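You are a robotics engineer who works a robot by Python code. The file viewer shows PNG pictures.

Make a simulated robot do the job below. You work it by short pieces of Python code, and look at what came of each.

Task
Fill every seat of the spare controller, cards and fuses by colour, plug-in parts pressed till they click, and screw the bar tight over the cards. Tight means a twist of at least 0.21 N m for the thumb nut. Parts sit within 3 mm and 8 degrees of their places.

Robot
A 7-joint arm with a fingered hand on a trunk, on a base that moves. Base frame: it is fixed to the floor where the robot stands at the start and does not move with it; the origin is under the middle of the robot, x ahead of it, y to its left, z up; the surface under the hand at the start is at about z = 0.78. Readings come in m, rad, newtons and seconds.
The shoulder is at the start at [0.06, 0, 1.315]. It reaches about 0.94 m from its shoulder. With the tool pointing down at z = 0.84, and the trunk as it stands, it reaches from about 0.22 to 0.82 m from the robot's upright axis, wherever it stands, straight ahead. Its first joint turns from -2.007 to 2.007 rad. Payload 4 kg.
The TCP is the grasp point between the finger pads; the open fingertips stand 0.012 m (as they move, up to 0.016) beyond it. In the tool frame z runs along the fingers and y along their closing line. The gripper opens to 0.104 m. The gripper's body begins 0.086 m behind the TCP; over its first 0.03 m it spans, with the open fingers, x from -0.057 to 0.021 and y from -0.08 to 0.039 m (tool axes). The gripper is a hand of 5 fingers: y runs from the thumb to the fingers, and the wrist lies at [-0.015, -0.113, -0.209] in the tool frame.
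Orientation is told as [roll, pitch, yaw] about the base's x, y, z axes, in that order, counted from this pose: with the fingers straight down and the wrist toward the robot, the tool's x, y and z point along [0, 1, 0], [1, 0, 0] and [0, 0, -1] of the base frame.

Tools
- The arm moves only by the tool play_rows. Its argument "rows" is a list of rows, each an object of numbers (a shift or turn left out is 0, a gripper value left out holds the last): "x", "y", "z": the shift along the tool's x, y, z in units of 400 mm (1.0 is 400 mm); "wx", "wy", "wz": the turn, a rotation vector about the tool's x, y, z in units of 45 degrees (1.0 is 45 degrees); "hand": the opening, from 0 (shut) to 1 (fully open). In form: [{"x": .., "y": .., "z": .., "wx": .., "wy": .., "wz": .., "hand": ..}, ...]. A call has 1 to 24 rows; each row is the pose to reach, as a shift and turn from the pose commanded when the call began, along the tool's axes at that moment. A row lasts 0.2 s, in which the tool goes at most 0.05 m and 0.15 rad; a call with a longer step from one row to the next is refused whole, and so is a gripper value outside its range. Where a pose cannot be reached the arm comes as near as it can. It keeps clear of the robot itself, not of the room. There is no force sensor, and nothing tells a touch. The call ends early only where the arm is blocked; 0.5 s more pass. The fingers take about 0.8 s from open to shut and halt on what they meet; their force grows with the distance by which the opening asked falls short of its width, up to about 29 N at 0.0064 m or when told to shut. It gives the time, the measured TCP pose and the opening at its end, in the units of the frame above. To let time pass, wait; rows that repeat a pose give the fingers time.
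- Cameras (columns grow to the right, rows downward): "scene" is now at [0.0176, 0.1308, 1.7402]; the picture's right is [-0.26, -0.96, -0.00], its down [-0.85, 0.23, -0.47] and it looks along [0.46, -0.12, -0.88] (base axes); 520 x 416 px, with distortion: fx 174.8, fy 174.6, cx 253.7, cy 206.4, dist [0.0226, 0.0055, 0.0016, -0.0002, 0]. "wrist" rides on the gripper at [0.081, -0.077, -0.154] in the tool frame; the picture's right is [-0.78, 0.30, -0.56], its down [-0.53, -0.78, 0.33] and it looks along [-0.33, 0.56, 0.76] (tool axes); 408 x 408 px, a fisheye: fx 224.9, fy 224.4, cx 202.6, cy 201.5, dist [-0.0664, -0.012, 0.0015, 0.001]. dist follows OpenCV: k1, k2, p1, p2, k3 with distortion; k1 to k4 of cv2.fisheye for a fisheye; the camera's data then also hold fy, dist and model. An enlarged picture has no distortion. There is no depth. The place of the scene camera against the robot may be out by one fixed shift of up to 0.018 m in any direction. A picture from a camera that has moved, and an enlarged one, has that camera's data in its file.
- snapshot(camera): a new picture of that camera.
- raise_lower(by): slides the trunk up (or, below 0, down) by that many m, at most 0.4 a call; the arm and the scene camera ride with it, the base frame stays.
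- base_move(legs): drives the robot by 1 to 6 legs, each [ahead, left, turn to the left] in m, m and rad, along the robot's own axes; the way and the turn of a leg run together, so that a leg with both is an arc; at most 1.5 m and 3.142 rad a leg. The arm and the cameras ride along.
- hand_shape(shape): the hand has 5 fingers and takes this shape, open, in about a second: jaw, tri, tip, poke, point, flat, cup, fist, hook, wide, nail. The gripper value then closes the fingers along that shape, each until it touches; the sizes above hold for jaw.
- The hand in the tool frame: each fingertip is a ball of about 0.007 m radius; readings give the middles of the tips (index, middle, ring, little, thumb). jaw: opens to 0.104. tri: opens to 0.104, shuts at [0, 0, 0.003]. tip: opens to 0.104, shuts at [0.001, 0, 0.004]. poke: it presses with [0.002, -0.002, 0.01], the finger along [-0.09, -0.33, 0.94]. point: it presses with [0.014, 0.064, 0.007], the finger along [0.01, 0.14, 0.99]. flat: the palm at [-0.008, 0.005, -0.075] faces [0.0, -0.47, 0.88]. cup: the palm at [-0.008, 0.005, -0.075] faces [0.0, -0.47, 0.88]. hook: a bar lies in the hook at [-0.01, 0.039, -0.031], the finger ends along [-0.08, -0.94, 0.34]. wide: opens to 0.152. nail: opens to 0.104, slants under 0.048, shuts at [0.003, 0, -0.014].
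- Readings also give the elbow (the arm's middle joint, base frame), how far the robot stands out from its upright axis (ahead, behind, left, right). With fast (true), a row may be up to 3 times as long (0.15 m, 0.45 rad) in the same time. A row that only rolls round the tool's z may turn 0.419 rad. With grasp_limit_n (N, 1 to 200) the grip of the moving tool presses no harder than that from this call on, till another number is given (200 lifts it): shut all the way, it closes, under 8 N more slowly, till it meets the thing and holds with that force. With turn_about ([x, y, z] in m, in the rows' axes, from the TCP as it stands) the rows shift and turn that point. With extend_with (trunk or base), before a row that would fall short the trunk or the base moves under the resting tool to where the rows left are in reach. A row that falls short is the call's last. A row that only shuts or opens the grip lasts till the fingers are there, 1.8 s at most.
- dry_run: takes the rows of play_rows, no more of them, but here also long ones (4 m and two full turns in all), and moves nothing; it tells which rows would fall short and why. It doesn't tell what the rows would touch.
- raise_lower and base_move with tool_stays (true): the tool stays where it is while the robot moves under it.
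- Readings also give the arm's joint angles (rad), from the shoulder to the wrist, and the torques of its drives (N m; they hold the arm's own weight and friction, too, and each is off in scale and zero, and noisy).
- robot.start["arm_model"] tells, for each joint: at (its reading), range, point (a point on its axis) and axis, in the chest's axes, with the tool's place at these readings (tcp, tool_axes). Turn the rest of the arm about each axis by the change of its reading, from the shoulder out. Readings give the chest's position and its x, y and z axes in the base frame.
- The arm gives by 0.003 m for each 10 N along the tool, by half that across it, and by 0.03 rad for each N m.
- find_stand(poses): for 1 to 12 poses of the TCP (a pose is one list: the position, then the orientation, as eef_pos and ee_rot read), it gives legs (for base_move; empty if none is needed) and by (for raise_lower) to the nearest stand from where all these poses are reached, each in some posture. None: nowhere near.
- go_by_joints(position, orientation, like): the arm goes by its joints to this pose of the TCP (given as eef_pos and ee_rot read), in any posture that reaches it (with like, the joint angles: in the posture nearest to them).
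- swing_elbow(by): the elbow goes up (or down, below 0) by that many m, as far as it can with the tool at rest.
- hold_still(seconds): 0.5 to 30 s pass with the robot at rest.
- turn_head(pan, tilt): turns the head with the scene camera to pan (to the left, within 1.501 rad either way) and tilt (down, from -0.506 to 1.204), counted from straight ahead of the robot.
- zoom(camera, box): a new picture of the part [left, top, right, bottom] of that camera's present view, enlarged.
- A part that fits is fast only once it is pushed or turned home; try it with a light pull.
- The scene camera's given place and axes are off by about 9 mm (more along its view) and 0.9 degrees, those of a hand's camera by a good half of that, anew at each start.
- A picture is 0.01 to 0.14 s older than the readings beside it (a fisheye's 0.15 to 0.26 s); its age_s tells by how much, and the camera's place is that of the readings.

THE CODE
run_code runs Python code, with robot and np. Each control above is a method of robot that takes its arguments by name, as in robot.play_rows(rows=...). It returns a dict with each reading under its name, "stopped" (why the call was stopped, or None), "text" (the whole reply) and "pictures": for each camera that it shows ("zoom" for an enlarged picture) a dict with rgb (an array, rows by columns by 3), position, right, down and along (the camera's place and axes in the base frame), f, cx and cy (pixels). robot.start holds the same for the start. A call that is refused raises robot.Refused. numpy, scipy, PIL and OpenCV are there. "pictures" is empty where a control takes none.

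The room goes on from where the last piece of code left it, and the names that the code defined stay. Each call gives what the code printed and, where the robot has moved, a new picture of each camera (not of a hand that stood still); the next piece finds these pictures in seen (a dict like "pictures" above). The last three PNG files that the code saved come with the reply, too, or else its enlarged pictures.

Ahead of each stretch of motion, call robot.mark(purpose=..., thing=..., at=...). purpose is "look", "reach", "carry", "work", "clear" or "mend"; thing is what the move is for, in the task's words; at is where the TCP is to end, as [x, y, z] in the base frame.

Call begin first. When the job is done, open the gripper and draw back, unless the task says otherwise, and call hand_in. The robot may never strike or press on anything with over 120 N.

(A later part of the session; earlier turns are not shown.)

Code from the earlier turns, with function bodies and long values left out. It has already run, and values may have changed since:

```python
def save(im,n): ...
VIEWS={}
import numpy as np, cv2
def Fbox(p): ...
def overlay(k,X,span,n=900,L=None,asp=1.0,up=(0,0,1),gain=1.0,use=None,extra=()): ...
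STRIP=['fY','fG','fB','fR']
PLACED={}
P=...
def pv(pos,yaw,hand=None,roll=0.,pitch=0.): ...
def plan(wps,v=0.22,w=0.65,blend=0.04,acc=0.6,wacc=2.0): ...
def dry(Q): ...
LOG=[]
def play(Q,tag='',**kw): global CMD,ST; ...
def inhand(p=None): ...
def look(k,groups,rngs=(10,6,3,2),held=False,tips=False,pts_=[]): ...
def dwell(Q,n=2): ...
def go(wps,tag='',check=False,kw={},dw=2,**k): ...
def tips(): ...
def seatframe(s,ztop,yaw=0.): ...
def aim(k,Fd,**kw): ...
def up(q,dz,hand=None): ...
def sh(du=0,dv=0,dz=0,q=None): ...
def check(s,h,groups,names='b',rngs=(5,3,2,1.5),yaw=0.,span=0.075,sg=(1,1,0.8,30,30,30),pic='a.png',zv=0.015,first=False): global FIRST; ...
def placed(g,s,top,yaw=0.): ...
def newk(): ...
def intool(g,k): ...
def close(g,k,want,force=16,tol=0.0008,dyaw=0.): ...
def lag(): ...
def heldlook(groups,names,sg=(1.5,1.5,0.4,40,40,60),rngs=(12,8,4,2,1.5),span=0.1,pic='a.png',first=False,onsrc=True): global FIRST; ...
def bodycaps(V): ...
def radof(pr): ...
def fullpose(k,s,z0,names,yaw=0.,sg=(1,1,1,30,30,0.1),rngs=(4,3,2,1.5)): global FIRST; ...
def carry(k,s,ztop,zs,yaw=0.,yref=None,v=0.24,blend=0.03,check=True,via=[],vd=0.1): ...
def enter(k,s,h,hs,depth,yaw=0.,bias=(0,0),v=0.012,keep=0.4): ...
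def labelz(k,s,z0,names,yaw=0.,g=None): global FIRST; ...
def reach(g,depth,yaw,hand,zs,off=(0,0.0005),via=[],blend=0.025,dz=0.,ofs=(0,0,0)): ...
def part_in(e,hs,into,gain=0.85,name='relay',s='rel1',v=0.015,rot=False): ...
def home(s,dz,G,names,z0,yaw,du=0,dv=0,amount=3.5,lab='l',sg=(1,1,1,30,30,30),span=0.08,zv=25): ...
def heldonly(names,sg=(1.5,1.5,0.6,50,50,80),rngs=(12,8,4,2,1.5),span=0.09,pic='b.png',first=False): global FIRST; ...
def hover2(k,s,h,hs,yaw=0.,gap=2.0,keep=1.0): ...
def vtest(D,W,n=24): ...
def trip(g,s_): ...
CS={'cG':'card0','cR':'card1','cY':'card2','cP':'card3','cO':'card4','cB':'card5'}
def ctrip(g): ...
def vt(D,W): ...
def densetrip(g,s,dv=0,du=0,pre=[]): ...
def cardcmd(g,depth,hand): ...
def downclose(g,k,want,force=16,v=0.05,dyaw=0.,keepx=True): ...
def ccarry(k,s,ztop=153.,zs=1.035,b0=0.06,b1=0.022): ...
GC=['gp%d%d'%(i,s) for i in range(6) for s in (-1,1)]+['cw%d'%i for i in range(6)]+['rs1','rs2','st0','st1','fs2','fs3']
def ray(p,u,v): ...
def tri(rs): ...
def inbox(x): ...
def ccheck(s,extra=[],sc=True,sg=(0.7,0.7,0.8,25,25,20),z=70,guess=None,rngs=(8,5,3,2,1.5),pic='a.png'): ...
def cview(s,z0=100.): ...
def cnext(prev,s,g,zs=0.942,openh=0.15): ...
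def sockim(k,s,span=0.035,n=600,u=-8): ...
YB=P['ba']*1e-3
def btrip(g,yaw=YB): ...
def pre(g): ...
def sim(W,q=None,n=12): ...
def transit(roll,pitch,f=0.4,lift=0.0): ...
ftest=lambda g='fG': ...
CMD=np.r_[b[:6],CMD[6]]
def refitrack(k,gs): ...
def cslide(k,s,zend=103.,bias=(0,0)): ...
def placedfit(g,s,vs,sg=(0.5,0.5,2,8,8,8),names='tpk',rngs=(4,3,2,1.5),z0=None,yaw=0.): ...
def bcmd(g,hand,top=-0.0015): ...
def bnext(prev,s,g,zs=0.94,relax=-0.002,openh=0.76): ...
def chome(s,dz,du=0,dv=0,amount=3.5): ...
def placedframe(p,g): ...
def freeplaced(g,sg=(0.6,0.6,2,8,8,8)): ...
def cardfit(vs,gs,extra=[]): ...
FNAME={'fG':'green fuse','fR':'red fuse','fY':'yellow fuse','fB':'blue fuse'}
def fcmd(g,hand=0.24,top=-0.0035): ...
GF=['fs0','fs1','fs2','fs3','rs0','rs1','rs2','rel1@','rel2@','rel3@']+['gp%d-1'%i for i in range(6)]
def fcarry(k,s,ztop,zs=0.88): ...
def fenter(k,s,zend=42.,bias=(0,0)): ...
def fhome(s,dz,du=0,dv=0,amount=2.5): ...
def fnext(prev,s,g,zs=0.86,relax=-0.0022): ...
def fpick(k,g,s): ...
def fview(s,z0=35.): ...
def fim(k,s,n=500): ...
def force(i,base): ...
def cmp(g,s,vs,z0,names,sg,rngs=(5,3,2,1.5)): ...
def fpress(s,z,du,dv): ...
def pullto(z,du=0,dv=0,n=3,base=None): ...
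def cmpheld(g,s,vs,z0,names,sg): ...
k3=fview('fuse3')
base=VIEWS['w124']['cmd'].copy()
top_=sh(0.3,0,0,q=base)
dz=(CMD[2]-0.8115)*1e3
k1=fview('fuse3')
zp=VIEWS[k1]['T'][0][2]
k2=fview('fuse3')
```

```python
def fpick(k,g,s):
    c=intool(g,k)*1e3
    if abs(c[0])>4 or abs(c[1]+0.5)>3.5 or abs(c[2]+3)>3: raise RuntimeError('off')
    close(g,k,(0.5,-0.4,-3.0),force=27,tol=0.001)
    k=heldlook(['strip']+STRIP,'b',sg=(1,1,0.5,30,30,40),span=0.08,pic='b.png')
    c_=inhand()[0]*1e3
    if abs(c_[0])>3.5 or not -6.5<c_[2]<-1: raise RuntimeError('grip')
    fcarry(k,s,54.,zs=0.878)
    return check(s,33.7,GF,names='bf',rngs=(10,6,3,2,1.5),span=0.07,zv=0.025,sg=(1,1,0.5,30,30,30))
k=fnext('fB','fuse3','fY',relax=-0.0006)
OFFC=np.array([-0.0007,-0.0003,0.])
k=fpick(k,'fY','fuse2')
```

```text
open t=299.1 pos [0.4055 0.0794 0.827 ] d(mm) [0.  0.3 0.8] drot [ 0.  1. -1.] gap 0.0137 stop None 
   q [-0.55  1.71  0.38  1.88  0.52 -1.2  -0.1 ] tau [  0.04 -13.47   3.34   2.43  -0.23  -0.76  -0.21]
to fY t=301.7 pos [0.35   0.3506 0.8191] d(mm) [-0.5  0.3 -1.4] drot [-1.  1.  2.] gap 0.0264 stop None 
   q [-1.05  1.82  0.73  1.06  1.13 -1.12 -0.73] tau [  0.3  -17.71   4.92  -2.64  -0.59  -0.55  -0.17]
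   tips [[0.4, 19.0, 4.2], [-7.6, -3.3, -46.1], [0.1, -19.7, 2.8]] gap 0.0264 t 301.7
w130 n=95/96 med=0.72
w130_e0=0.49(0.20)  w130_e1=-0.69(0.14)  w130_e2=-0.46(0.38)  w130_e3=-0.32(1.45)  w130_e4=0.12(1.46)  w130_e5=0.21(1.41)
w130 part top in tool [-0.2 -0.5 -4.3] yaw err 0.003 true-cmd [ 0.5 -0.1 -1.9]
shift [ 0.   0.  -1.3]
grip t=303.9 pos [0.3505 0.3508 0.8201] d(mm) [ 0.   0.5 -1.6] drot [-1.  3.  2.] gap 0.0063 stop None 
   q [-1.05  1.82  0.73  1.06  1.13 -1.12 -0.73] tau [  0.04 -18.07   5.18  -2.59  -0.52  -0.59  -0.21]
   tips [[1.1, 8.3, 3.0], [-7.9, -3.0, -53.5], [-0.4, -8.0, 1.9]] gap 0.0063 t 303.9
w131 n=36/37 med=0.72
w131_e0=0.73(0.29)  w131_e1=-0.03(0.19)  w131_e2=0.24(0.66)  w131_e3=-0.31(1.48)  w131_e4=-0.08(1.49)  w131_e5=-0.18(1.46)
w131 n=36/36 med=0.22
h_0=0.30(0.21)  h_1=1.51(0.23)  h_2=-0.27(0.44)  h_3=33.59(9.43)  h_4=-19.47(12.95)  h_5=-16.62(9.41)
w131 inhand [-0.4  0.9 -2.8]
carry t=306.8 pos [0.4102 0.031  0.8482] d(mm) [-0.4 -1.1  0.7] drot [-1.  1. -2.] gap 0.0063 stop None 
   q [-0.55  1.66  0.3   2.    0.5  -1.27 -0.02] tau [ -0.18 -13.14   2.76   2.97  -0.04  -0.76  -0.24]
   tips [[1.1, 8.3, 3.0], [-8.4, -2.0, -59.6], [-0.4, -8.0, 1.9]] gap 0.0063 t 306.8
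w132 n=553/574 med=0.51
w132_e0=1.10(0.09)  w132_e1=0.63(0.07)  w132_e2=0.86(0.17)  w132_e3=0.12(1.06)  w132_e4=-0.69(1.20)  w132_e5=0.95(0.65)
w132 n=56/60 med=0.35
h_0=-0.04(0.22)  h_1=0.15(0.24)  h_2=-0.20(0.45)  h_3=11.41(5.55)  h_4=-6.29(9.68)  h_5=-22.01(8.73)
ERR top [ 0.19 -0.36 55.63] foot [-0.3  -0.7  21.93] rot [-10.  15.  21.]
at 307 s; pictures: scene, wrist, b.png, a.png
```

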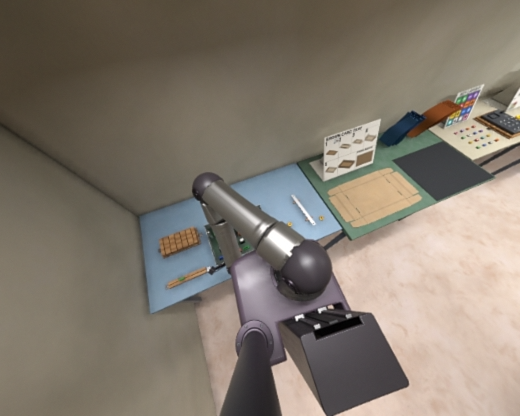

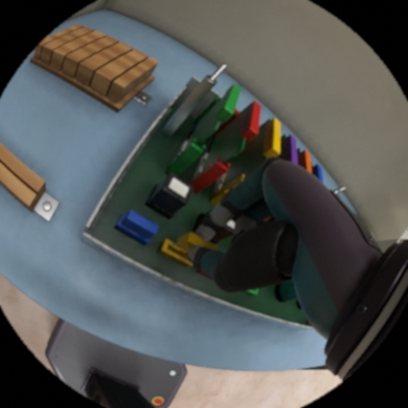

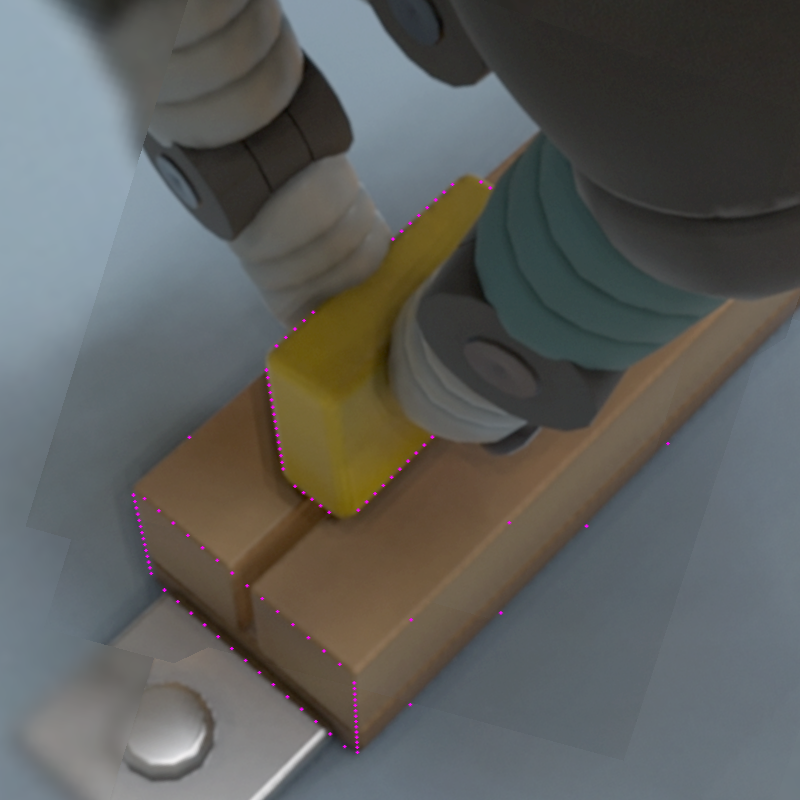

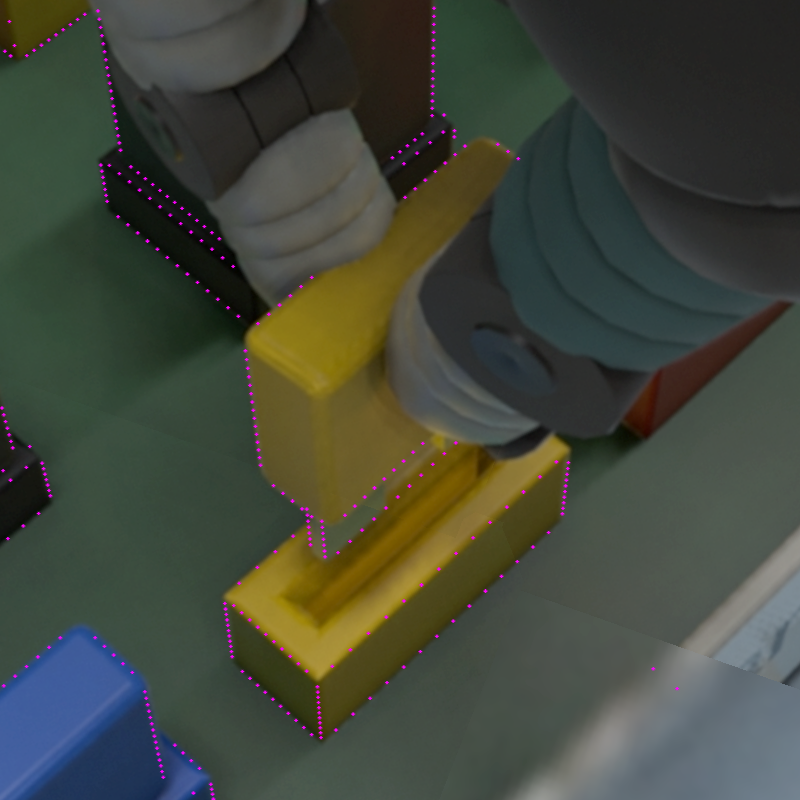

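```python
def fseat(k,s,g,bias=(0,0),zc=0.8115):
    base=[len(LOG)-1]
    robot.mark(purpose='work',thing=FNAME[g],at=list(seatframe(s,29)[0]))
    qa=sh(bias[0],bias[1],0,q=aim(k,seatframe(s,50.5)))
    go([qa,sh(0,0,-7.5,q=qa)],'enter',v=[0.016,0.016],blend=0.001,w=0.12,dw=0);print('lag',round(lag(),1),np.round(force(len(LOG)-1,base),1))
    if force(len(LOG)-1,base)[2]<-7: raise RuntimeError('on the rim')
    dz=(CMD[2]-zc)*1e3
    go([sh(-0.8,-0.6,-dz+8),sh(-0.8,-0.6,-dz)],'press',v=0.02,dw=3,blend=0.001);print('lag',lag(),np.round(force(len(LOG)-1,base),1));tips()
    k1=fview(s);zp=VIEWS[k1]['T'][0][2]
    pullto(zp+0.0036,0.5,0.3,base=base);k2=fview(s)
    cmpheld(g,s,[k1,k2],35.,'b',(0.6,0.6,3,20,20,20))
    save(np.hstack([fim(j,s,700) for j in (k1,k2)]),'a.png');return k2
k=fseat(k,'fuse2','fY')
```

```text
enter t=307.9 pos [0.4114 0.0315 0.8371] d(mm) [ 0.8 -0.7  1.6] drot [-1.  3.  0.] gap 0.0063 stop None 
   q [-0.56  1.7   0.29  1.96  0.49 -1.28  0.  ] tau [  0.43 -12.43   1.94   2.63  -0.22  -0.49  -0.26]
lag 1.6 [ 1.   0.5 -4. ]
press t=310.0 pos [0.4111 0.0324 0.8246] d(mm) [ 1.3  0.9 13.1] drot [ 6. -8.  3.] gap 0.0065 stop None 
   q [-0.56  1.74  0.29  1.92  0.48 -1.29  0.01] tau [ 0.34 -4.88 -0.74 -0.04  0.28  2.87 -0.52]
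lag 13.100000000000001 [  3.5   0.7 -34.8]
   tips [[1.1, 10.7, 3.5], [-8.4, -2.0, -59.6], [0.4, -7.6, 0.9]] gap 0.0065 t 310.0
w133 n=499/503 med=0.58
w133_e0=0.37(0.10)  w133_e1=-0.24(0.06)  w133_e2=-0.12(0.16)  w133_e3=-0.57(1.05)  w133_e4=-0.87(1.16)  w133_e5=-0.74(0.65)
w133 n=42/42 med=0.37
h_0=0.67(0.30)  h_1=-0.14(0.33)  h_2=-0.33(0.66)  h_3=19.00(11.88)  h_4=-11.64(12.73)  h_5=-1.17(10.41)
ERR top [ 0.07  0.78 35.34] foot [-0.59  0.41  1.65] rot [-11.  19.   1.]
w133 n=40/42 med=1.66
w133 z if centred 34.54
inhand [ 0.4  1.1 -7.2] true-cmd [ 1.6  1.1 12.8]
pull t=311.1 pos [0.4119 0.0325 0.8278] d(mm) [ 1.6  0.6 -0.1] drot [-3.  4.  1.] gap 0.0061 stop None 
   q [-0.56  1.72  0.29  1.94  0.48 -1.28  0.01] tau [  0.37 -13.3    1.55   3.01  -0.07  -1.2   -0.19]
lag -0.1 [ 1.2 -0.4  1.4]
   tips [[1.2, 9.3, 2.8], [-8.4, -2.0, -59.6], [1.0, -7.7, 2.2]] gap 0.0061 t 311.1
w134 n=502/508 med=0.57
w134_e0=-0.06(0.09)  w134_e1=-0.04(0.05)  w134_e2=-0.73(0.16)  w134_e3=0.24(1.02)  w134_e4=-0.39(1.14)  w134_e5=-0.13(0.62)
w134 n=40/40 med=0.32
h_0=0.53(0.33)  h_1=0.15(0.37)  h_2=0.20(0.75)  h_3=24.35(11.57)  h_4=-6.09(13.05)  h_5=-6.00(9.95)
ERR top [ 0.37  0.57 34.81] foot [-0.45  0.38  1.12] rot [-6. 24.  6.]
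w134 n=39/39 med=2.08
w134 z if centred 34.63
inhand [ 0.2  1.  -4.1] true-cmd [ 1.4  0.6 -1. ]
fY ['w133'] u 0.06 v 0.72 z 35.33(0.58) rot -7 16 3  z at tab 35.67
fY ['w134'] u 0.24 v 0.63 z 34.98(0.67) rot -4 19 8  z at tab 35.38
    hand moved [[0.2, -0.2, 2.6]]
at 311 s; pictures: scene, wrist, a.png
```

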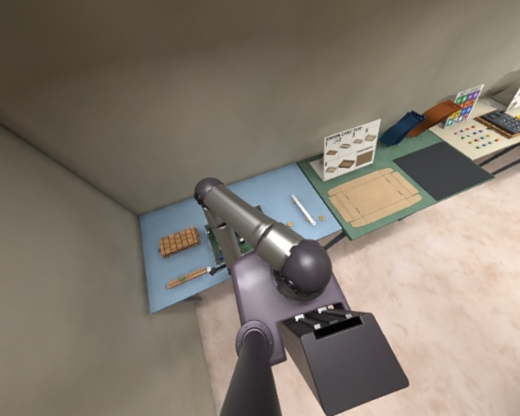

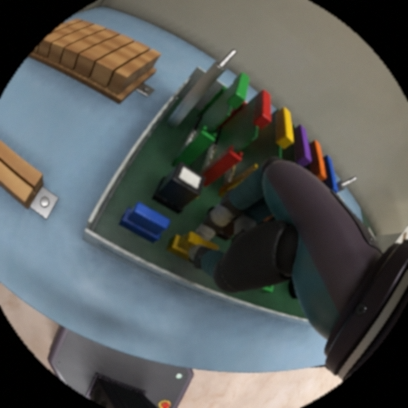

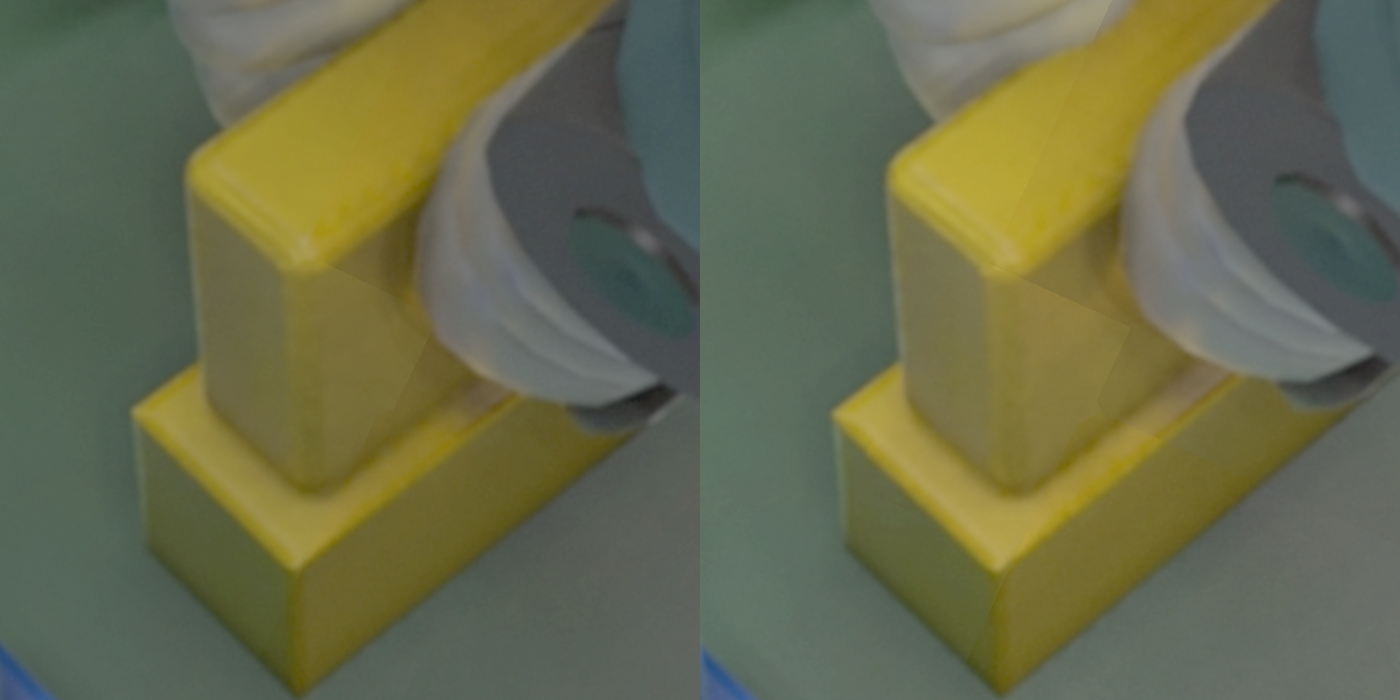

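```python
k=fnext('fY','fuse2','fG',relax=-0.0003)
k=fpick(k,'fG','fuse0')
```

```text
open t=312.0 pos [0.412  0.0323 0.8283] d(mm) [1.7 0.4 0.7] drot [-2.  3.  0.] gap 0.013 stop None 
   q [-0.56  1.72  0.29  1.94  0.48 -1.28  0.01] tau [ -0.19 -12.74   2.76   2.94  -0.03  -0.92  -0.22]
to fG t=314.5 pos [0.3577 0.301  0.821 ] d(mm) [1.  0.2 0.5] drot [ 1.  1. -1.] gap 0.0243 stop None 
   q [-0.96  1.78  0.68  1.26  1.04 -1.13 -0.58] tau [  0.14 -16.81   5.13  -1.11  -0.53  -0.59  -0.17]
   tips [[0.1, 20.3, 4.3], [-8.6, -4.3, -46.3], [-0.7, -20.3, 3.1]] gap 0.0243 t 314.5
w135 n=104/106 med=0.50
w135_e0=-0.13(0.11)  w135_e1=-0.35(0.06)  w135_e2=0.91(0.24)  w135_e3=-0.19(1.39)  w135_e4=0.36(1.43)  w135_e5=0.40(1.17)
w135 part top in tool [ 0.2 -0.8 -0.9] yaw err -0.0 true-cmd [ 0.8 -0.4  1.5]
shift [0.  0.  2.1]
grip t=316.5 pos [0.3567 0.3009 0.8186] d(mm) [0.  0.1 0.2] drot [ 3. -1. -1.] gap 0.0038 stop None 
   q [-0.96  1.79  0.68  1.26  1.04 -1.13 -0.58] tau [ -0.3  -16.64   5.95  -0.66  -0.32  -0.42  -0.22]
   tips [[1.3, 8.1, 3.2], [-9.2, -3.2, -54.1], [0.4, -8.3, 2.0]] gap 0.0038 t 316.5
w136 n=50/50 med=0.65
w136_e0=0.25(0.21)  w136_e1=-0.35(0.07)  w136_e2=-0.46(0.52)  w136_e3=0.05(1.45)  w136_e4=0.03(1.47)  w136_e5=0.02(1.26)
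w136 n=42/42 med=0.18
h_0=-0.09(0.22)  h_1=0.23(0.23)  h_2=-0.12(0.46)  h_3=-3.62(10.86)  h_4=-22.89(14.31)  h_5=-12.85(10.05)
w136 inhand [-0.2 -0.2 -4.9]
carry t=319.7 pos [ 0.4229 -0.0623  0.8467] d(mm) [-0.6  0.9  1.4] drot [-5.  3. -1.] gap 0.0038 stop None 
   q [-0.35  1.69  0.1   2.08  0.21 -1.28  0.08] tau [ -0.08 -12.18   0.95   4.13   0.03  -0.88  -0.22]
   tips [[1.3, 8.1, 3.2], [-9.2, -1.5, -59.0], [0.4, -8.3, 2.0]] gap 0.0038 t 319.7
w137 n=1151/1161 med=0.38
w137_e0=0.76(0.08)  w137_e1=-0.30(0.06)  w137_e2=0.72(0.14)  w137_e3=0.14(0.89)  w137_e4=-0.51(1.18)  w137_e5=-0.01(0.53)
w137 n=54/59 med=0.30
h_0=-0.45(0.25)  h_1=0.27(0.23)  h_2=-0.07(0.44)  h_3=16.66(5.81)  h_4=-5.71(10.53)  h_5=-15.51(10.90)
ERR top [ 0.38  0.11 56.23] foot [-0.28 -0.25 22.54] rot [-10.  19.  16.]
at 320 s; pictures: scene, wrist, b.png, a.png
```

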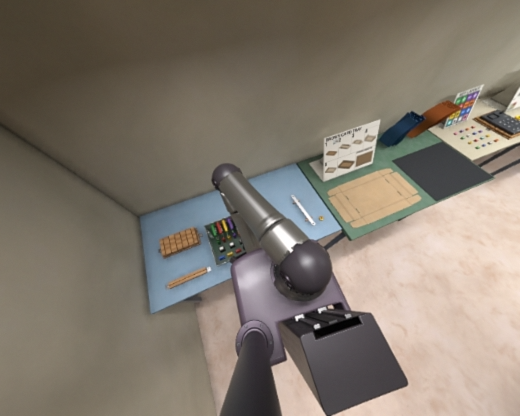

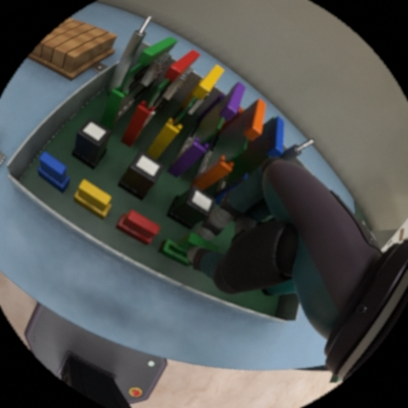

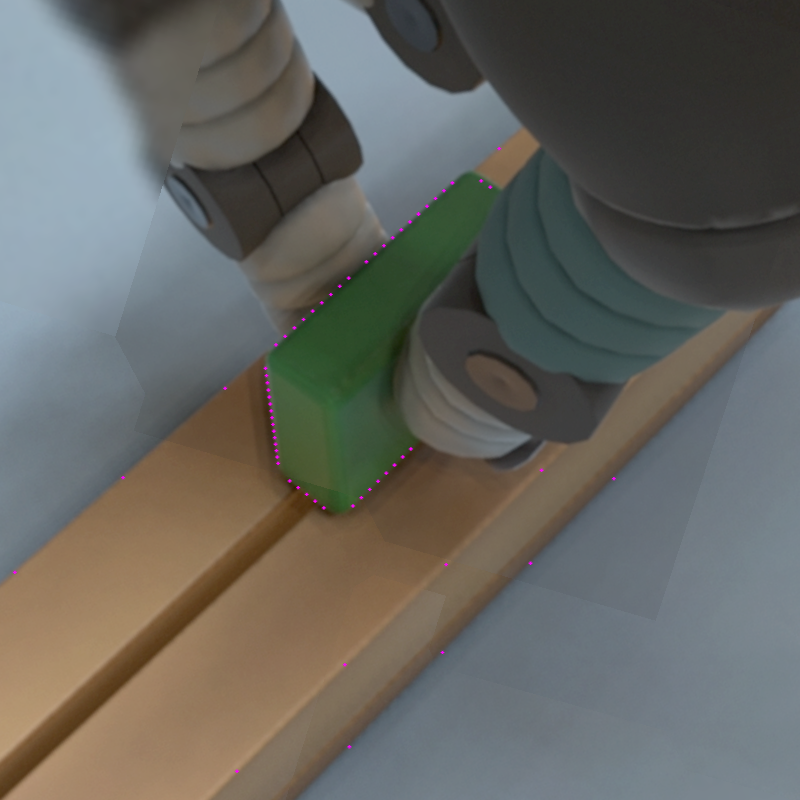

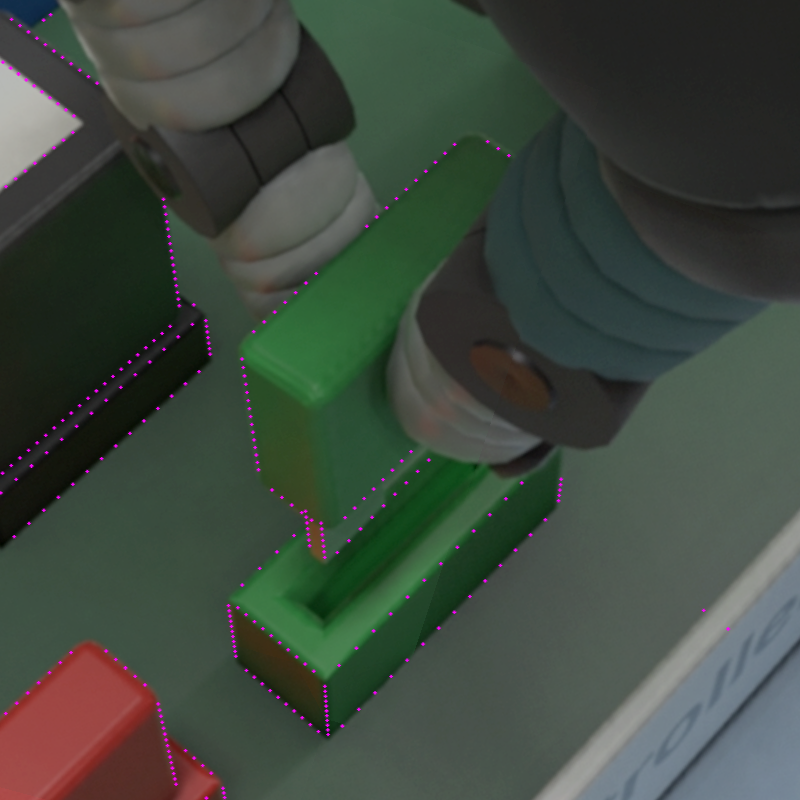

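```python
k=fseat(k,'fuse0','fG',bias=(-0.2,0),zc=0.8105)
```

```text
enter t=320.7 pos [ 0.4231 -0.0632  0.8339] d(mm) [-0.  -0.1  0.7] drot [ 3. -3.  2.] gap 0.0038 stop None 
   q [-0.35  1.74  0.09  2.04  0.19 -1.31  0.1 ] tau [ -0.08 -11.37   0.99   4.67  -0.17  -0.31  -0.24]
lag 0.7 [-1.5  0.3 -2.1]
press t=322.6 pos [ 0.4239 -0.0622  0.8239] d(mm) [ 1.5  1.6 13.4] drot [ 6. -8.  4.] gap 0.0044 stop None 
   q [-0.35  1.78  0.09  2.    0.18 -1.31  0.1 ] tau [ 0.22 -5.2  -0.33  1.57  0.15  2.73 -0.53]
lag 13.399999999999967 [  0.3  -0.  -30.1]
   tips [[1.3, 8.1, 3.2], [-9.2, -1.5, -59.0], [-0.4, -8.7, 0.6]] gap 0.0044 t 322.6
w138 n=1101/1117 med=0.44
w138_e0=0.36(0.07)  w138_e1=-0.63(0.04)  w138_e2=-1.81(0.13)  w138_e3=-0.25(0.83)  w138_e4=-0.17(1.14)  w138_e5=-1.14(0.50)
w138 n=42/42 med=0.36
h_0=0.19(0.36)  h_1=0.12(0.40)  h_2=0.74(0.84)  h_3=22.13(11.59)  h_4=5.87(15.84)  h_5=-3.81(13.79)
ERR top [ 0.42  0.13 34.28] foot [-0.31  0.34  0.59] rot [ 6. 22.  5.]
w138 n=36/36 med=0.88
w138 z if centred 33.83
inhand [ 0.4  0.1 -8.7] true-cmd [ 2.2  0.8 11.3]
pull t=323.7 pos [ 0.4239 -0.0632  0.8246] d(mm) [ 1.   0.2 -0.8] drot [ 4. -3.  3.] gap 0.0046 stop None 
   q [-0.35  1.77  0.09  2.01  0.19 -1.31  0.1 ] tau [  0.21 -11.27   0.03   6.17   0.1   -0.71  -0.23]
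lag -0.8 [-2.9 -1.6  4.1]
   tips [[1.3, 8.1, 3.2], [-9.2, -1.5, -59.0], [0.4, -9.3, 1.4]] gap 0.0046 t 323.7
w139 n=1086/1103 med=0.41
w139_e0=0.56(0.08)  w139_e1=0.22(0.05)  w139_e2=-0.64(0.13)  w139_e3=0.39(0.85)  w139_e4=-0.18(1.14)  w139_e5=-0.28(0.51)
w139 n=42/42 med=0.37
h_0=0.27(0.37)  h_1=0.06(0.42)  h_2=0.44(0.88)  h_3=19.66(11.88)  h_4=11.70(17.41)  h_5=-9.09(14.36)
ERR top [ 0.28  0.15 34.58] foot [-0.36  0.55  0.89] rot [12. 19. 10.]
w139 n=40/42 med=0.60
w139 z if centred 33.99
inhand [ 0.4 -0.3 -6.8] true-cmd [ 1.9  0.3 -1.4]
fG ['w138'] u 0.05 v 0.35 z 34.91(0.78) rot 5 15 4  z at tab 35.23
fG ['w139'] u 0.09 v 0.31 z 34.91(0.80) rot 9 15 8  z at tab 35.23
    hand moved [[0.2, -0.1, 2.2]]
at 324 s; pictures: scene, wrist, a.png
```

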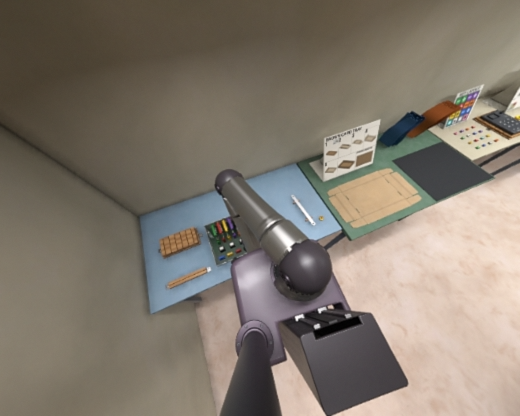

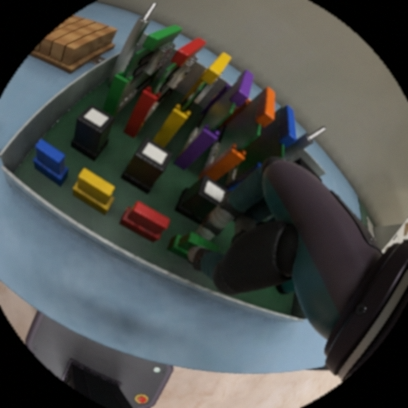

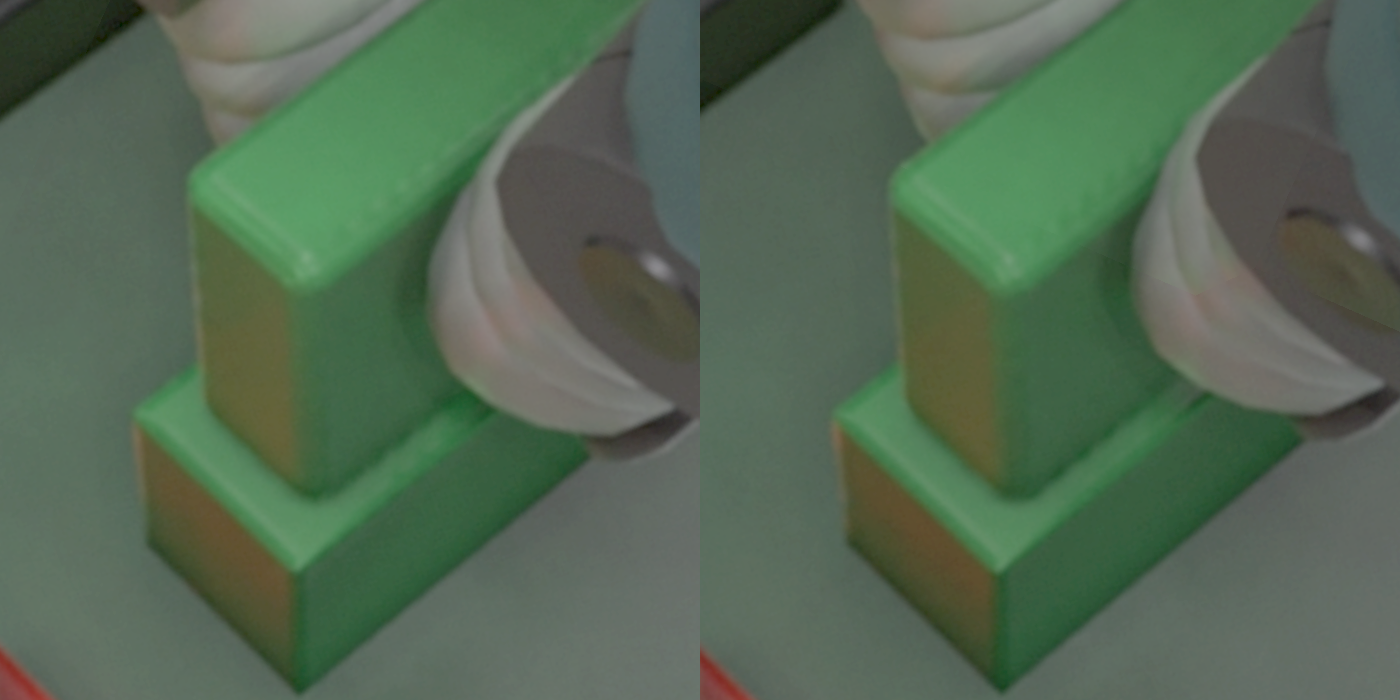

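```python
kl=newk();look(kl,GF+GC+[g+'@' for g in CS]+['fR@','fY@','fB@'],held=True,rngs=(6,3,2))
_bc=bodycaps
def bodycaps(V): return [] if V.get('nomask') else _bc(V)
VIEWS[kl]['nomask']=True
cardfit(['w80','w86','w90','w92','w97','w101','w103','w104','w119',kl],list(CS))
for g,s in (('fR','fuse1'),('fY','fuse2'),('fB','fuse3')): placedfit(g,s,[j for j in ['w132','w134','w137','w139',kl] if g in VIEWS[j]['placed']],sg=(0.6,0.6,3,20,20,20),names='b',z0=35.)
for g,s in (('rel3','rel0'),('rel1','rel1'),('rel2','rel2')): placedfit(g,s,['w101','w104','w111','w134',kl],sg=(0.6,0.6,3,20,20,20),names='bl',z0=40.5)
save(overlay(kl,seatframe('card2',70)[0]+Fbox(P)[1]@[-0.03,-0.01,0],0.26,1500,asp=0.66,gain=1.4,L=[]),'a.png')
```

```text
w140 n=1633/1649 med=0.43
w140_e0=0.60(0.08)  w140_e1=0.22(0.05)  w140_e2=-0.69(0.13)  w140_e3=0.34(0.68)  w140_e4=0.18(0.97)  w140_e5=-0.32(0.49)
cG [ 0.04 -0.17 -0.5   0.95  2.85  9.47] sd z 0.06 z at tab 100.56
cR [ 0.21 -0.12 -0.41  2.12  7.33  8.94] sd z 0.08 z at tab 100.74
cY [-0.01 -0.42  0.62  4.07  0.84 -4.95] sd z 0.07 z at tab 101.63
cP [-0.03 -0.67 -0.22  6.85  2.87  0.58] sd z 0.12 z at tab 100.84
cO [-0.73  0.48  0.09 -5.09 -6.56  0.38] sd z 0.09 z at tab 100.95
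cB [-0.03  0.35 -0.36 10.15 -0.51 -2.85] sd z 0.13 z at tab 100.63
fR ['w132', 'w134', 'w137', 'w139', 'w140'] u -0.25 v 0.12 z 35.51(0.32) rot 12 12 6  z at tab 35.77
fY ['w137', 'w139', 'w140'] u -0.27 v 0.08 z 35.48(0.28) rot -9 13 -3  z at tab 35.75
fB ['w132', 'w134', 'w137', 'w139', 'w140'] u 0.09 v -0.14 z 34.78(0.11) rot -21 18 -7  z at tab 35.16
rel3 ['w101', 'w104', 'w111', 'w134', 'w140'] u -0.01 v 0.02 z 40.77(0.07) rot 0 -6 -10  z at tab 40.63
rel1 ['w101', 'w104', 'w111', 'w134', 'w140'] u -0.01 v 0.07 z 40.76(0.05) rot -1 -4 4  z at tab 40.68
rel2 ['w101', 'w104', 'w111', 'w134', 'w140'] u -0.03 v 0.10 z 40.71(0.04) rot -0 -6 -0  z at tab 40.59
at 324 s; pictures: a.png
```

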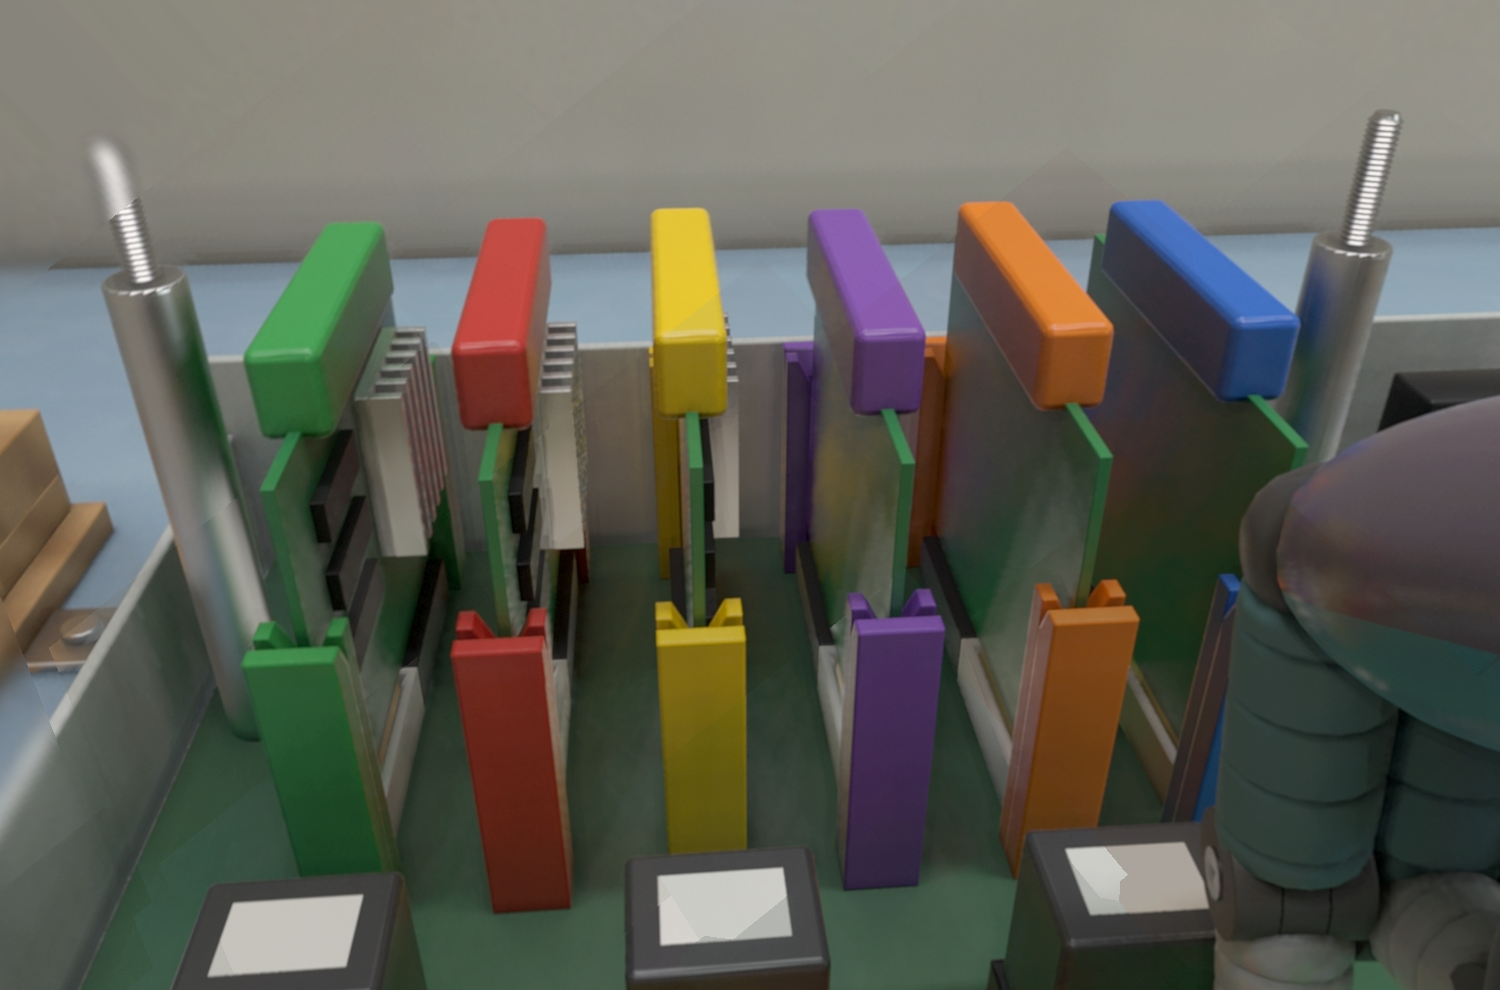

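```python
placed('fG','fuse0',35.)
robot.mark(purpose='clear',thing='green fuse',at=list(CMD[:3]))
q=up(CMD,0.,0.13);play([up(q,0,0.06),q],'open')
F=seatframe('fuse1',35.);q=pv(F[0]+F[1]@[-0.0003,-0.0005,-0.003]-[0.0009,0.0005,0.0002],YB,0.14)
robot.mark(purpose='reach',thing='red fuse',at=list(q[:3]))
go([q],'to red fuse',v=0.07);tips()
k=newk();look(k,GF+['fR@'],rngs=(8,5,3,2));T,Rt=VIEWS[k]['T'];print('in tool',np.round((F[0]-T)@Rt*1e3,1),(T-CMD[:3])*1e3)
save(overlay(k,seatframe('fuse1',24)[0],0.08,750,gain=2.0),'a.png')
```

```text
open t=324.6 pos [ 0.4233 -0.064   0.8263] d(mm) [ 0.4 -0.6  0.9] drot [ 4. -2.  3.] gap 0.0153 stop None 
   q [-0.35  1.77  0.09  2.01  0.18 -1.31  0.1 ] tau [  0.11 -12.61   0.72   4.41  -0.02  -0.71  -0.23]
to red fuse t=325.9 pos [ 0.4167 -0.017   0.8286] d(mm) [-0.3 -0.4  0.6] drot [-3.  2.  1.] gap 0.0154 stop None 
   q [-0.44  1.73  0.2   1.99  0.34 -1.25 -0.01] tau [ -0.03 -13.13   1.55   3.98  -0.17  -0.73  -0.21]
   tips [[-0.6, 14.1, 3.9], [-8.5, -3.2, -46.7], [-0.2, -14.4, 3.0]] gap 0.0154 t 325.9
w141 n=815/840 med=0.71
w141_e0=0.94(0.08)  w141_e1=-1.81(0.05)  w141_e2=-0.60(0.14)  w141_e3=1.82(1.00)  w141_e4=-0.84(1.18)  w141_e5=-6.20(0.60)
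in tool [ 3.3  0.4 -3.3] [ 1.1186 -2.3382 -0.0513]
at 326 s; pictures: scene, wrist, a.png
```

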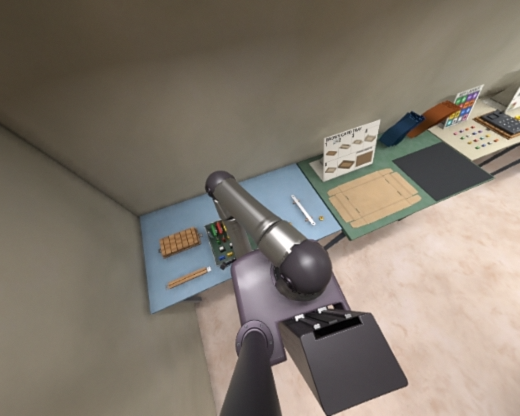

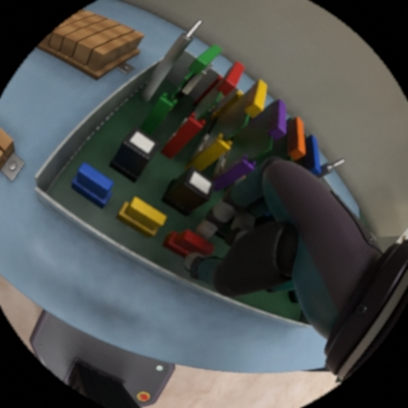

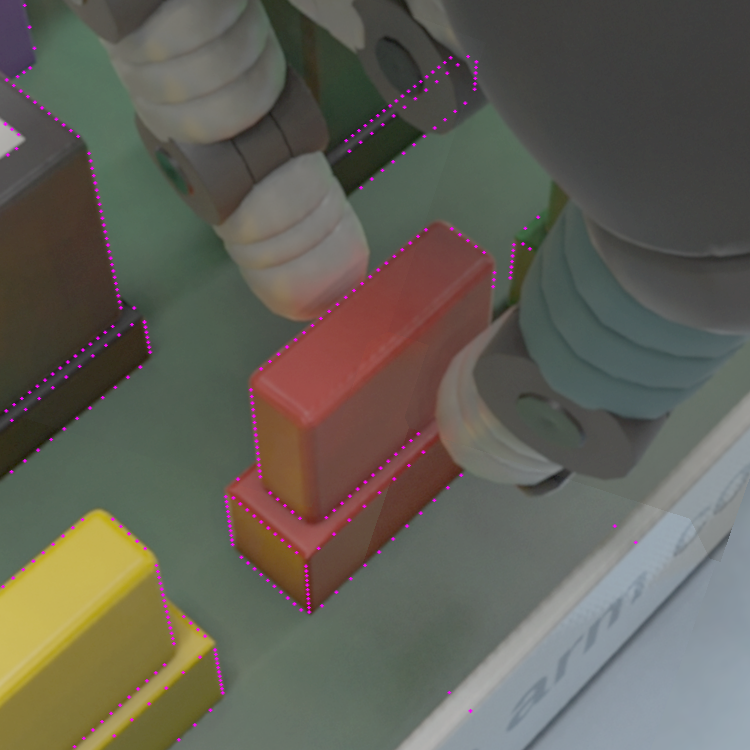

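```python
robot.mark(purpose='work',thing='red fuse',at=list(seatframe('fuse1',29)[0]))
b_=[len(LOG)-1];q=sh(0.4,0.8,0);play([q,up(q,0,0.),up(q,0,0.)],'grip',grasp_limit_n=27);tips()
dz=(CMD[2]-0.8118)*1e3
go([sh(-0.8,-0.6,-dz)],'press',v=0.025,dw=2);print('lag',lag(),np.round(force(len(LOG)-1,b_),1));tips()
k=newk();look(k,GF+['fR@'],rngs=(8,5,3,2));placedfit('fR','fuse1',[k],sg=(0.6,0.6,3,20,20,20),names='b',z0=35.)
zp=VIEWS[k]['T'][0][2];print(zp)
save(np.hstack([fim(j,'fuse1',700) for j in ('w109',k)]),'a.png')
```

```text
grip t=327.3 pos [ 0.4176 -0.0165  0.8274] d(mm) [ 0.3 -0.7 -0.6] drot [-3. -0.  1.] gap 0.0008 stop None 
   q [-0.44  1.73  0.2   1.98  0.35 -1.25 -0.01] tau [ -0.15 -12.48   2.45   5.23  -0.17  -0.71  -0.2 ]
   tips [[0.5, 8.8, 3.2], [-8.1, -3.3, -52.4], [-0.6, -8.9, 2.4]] gap 0.0008 t 327.3
press t=328.6 pos [ 0.419  -0.0156  0.8242] d(mm) [ 2.4  0.9 12.4] drot [ 1. -8.  3.] gap 0.0014 stop None 
   q [-0.44  1.74  0.2   1.97  0.35 -1.26 -0.01] tau [-0.29 -5.14  1.23  0.77 -0.22  2.79 -0.45]
lag 12.400000000000077 [  0.8   2.  -32.4]
   tips [[1.1, 9.1, 3.8], [-8.3, -1.3, -57.8], [0.4, -7.5, 1.6]] gap 0.0014 t 328.6
w142 n=784/811 med=0.45
w142_e0=-0.19(0.08)  w142_e1=-0.60(0.04)  w142_e2=-0.20(0.14)  w142_e3=-0.55(0.97)  w142_e4=-0.76(1.15)  w142_e5=0.65(0.57)
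fR ['w142'] u 0.15 v 0.53 z 34.92(0.67) rot 2 14 6  z at tab 35.20
0.8241328046571509
at 329 s; pictures: scene, wrist, a.png
```

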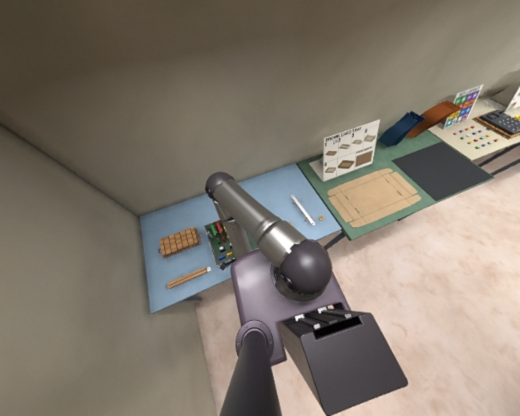

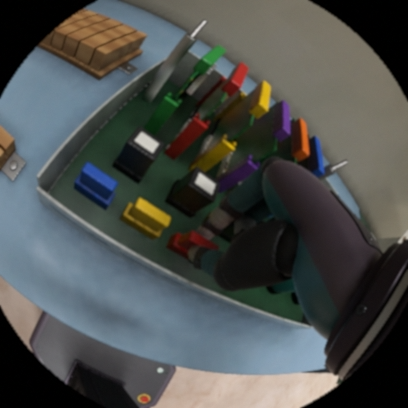

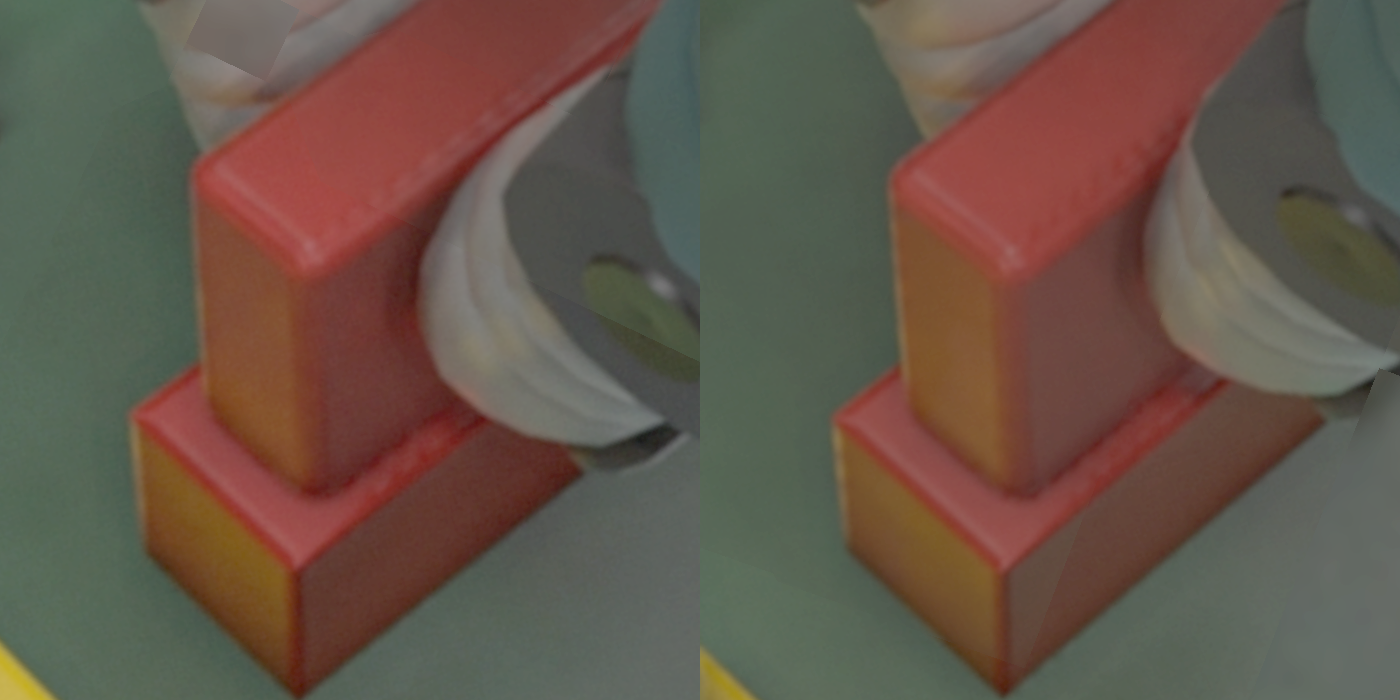

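```python
robot.mark(purpose='clear',thing='red fuse',at=list(CMD[:3]+[0,0,0.05]))
d=0.8255-CMD[2];play([sh(0.3,0.2,d*400),sh(0.6,0.4,d*850),up(sh(0.8,0.5,d*1e3),0,0.06),up(sh(0.8,0.5,d*1e3),0,0.13)],'open')
def topcmd(s,u,z,v=0.):
    F=seatframe(s,z);return pv(F[0]+F[1]@[u*1e-3,v*1e-3,0.0105]+[-0.0009,-0.0004,0],YB,0.0)
q=topcmd('card2',-16,101.6,-0.4);robot.mark(purpose='reach',thing='yellow card',at=list(q[:3]))
a=up(CMD,0.03,0.13);b=CMD.copy();b[2]=0.925;b[6]=0.05;c=up(q,0.017)
Q=plan([a,b,c,up(q,0.003)],v=[0.12,0.2,0.18,0.06],blend=[0.005,0.04,0.012]);print(dry(Q)[:60])
play(dwell(Q),'over yellow',grasp_limit_n=12);tips();b_=[len(LOG)-1]
k=newk();look(k,GC+[g+'@' for g in CS],rngs=(8,5,3,2),tips=True);T,Rt=VIEWS[k]['T'];print('top in tool',np.round((seatframe('card2',101.6)[0]-T)@Rt*1e3,1),(T-CMD[:3])*1e3)
save(overlay(k,seatframe('card2',100)[0]+Fbox(P)[1]@[-0.016,0,0],0.1,750,gain=1.6),'a.png')
```

```text
open t=330.4 pos [ 0.418  -0.016   0.8254] d(mm) [ 0.7 -0.1 -0.1] drot [-1.  2.  2.] gap 0.0158 stop None 
   q [-0.44  1.73  0.2   1.98  0.34 -1.25 -0.01] tau [  0.12 -12.52   1.65   3.62  -0.08  -0.79  -0.2 ]
every row is in reach
fingertips at the last pose, as now be
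over yellow t=333.0 pos [0.536  0.0206 0.9108] d(mm) [ 0.3  0.  -0.5] drot [1. 2. 2.] gap 0.0 stop None 
   q [-0.36  1.34  0.22  1.99  0.44 -0.89 -0.2 ] tau [  0.07 -14.74   1.89   0.48  -0.19  -0.81  -0.2 ]
   tips [[2.1, 4.0, 4.0], [-9.0, -4.1, -56.0], [-0.9, -4.8, 3.4]] gap 0.0 t 333.0
w143 n=1705/1833 med=0.55
w143_e0=0.47(0.10)  w143_e1=-0.58(0.06)  w143_e2=0.46(0.15)  w143_e3=-0.00(0.64)  w143_e4=0.07(1.01)  w143_e5=1.51(0.42)
top in tool [ 1.  16.  13.7] [ 1.0362 -0.2049  0.2132]
at 333 s; pictures: scene, wrist, a.png
```

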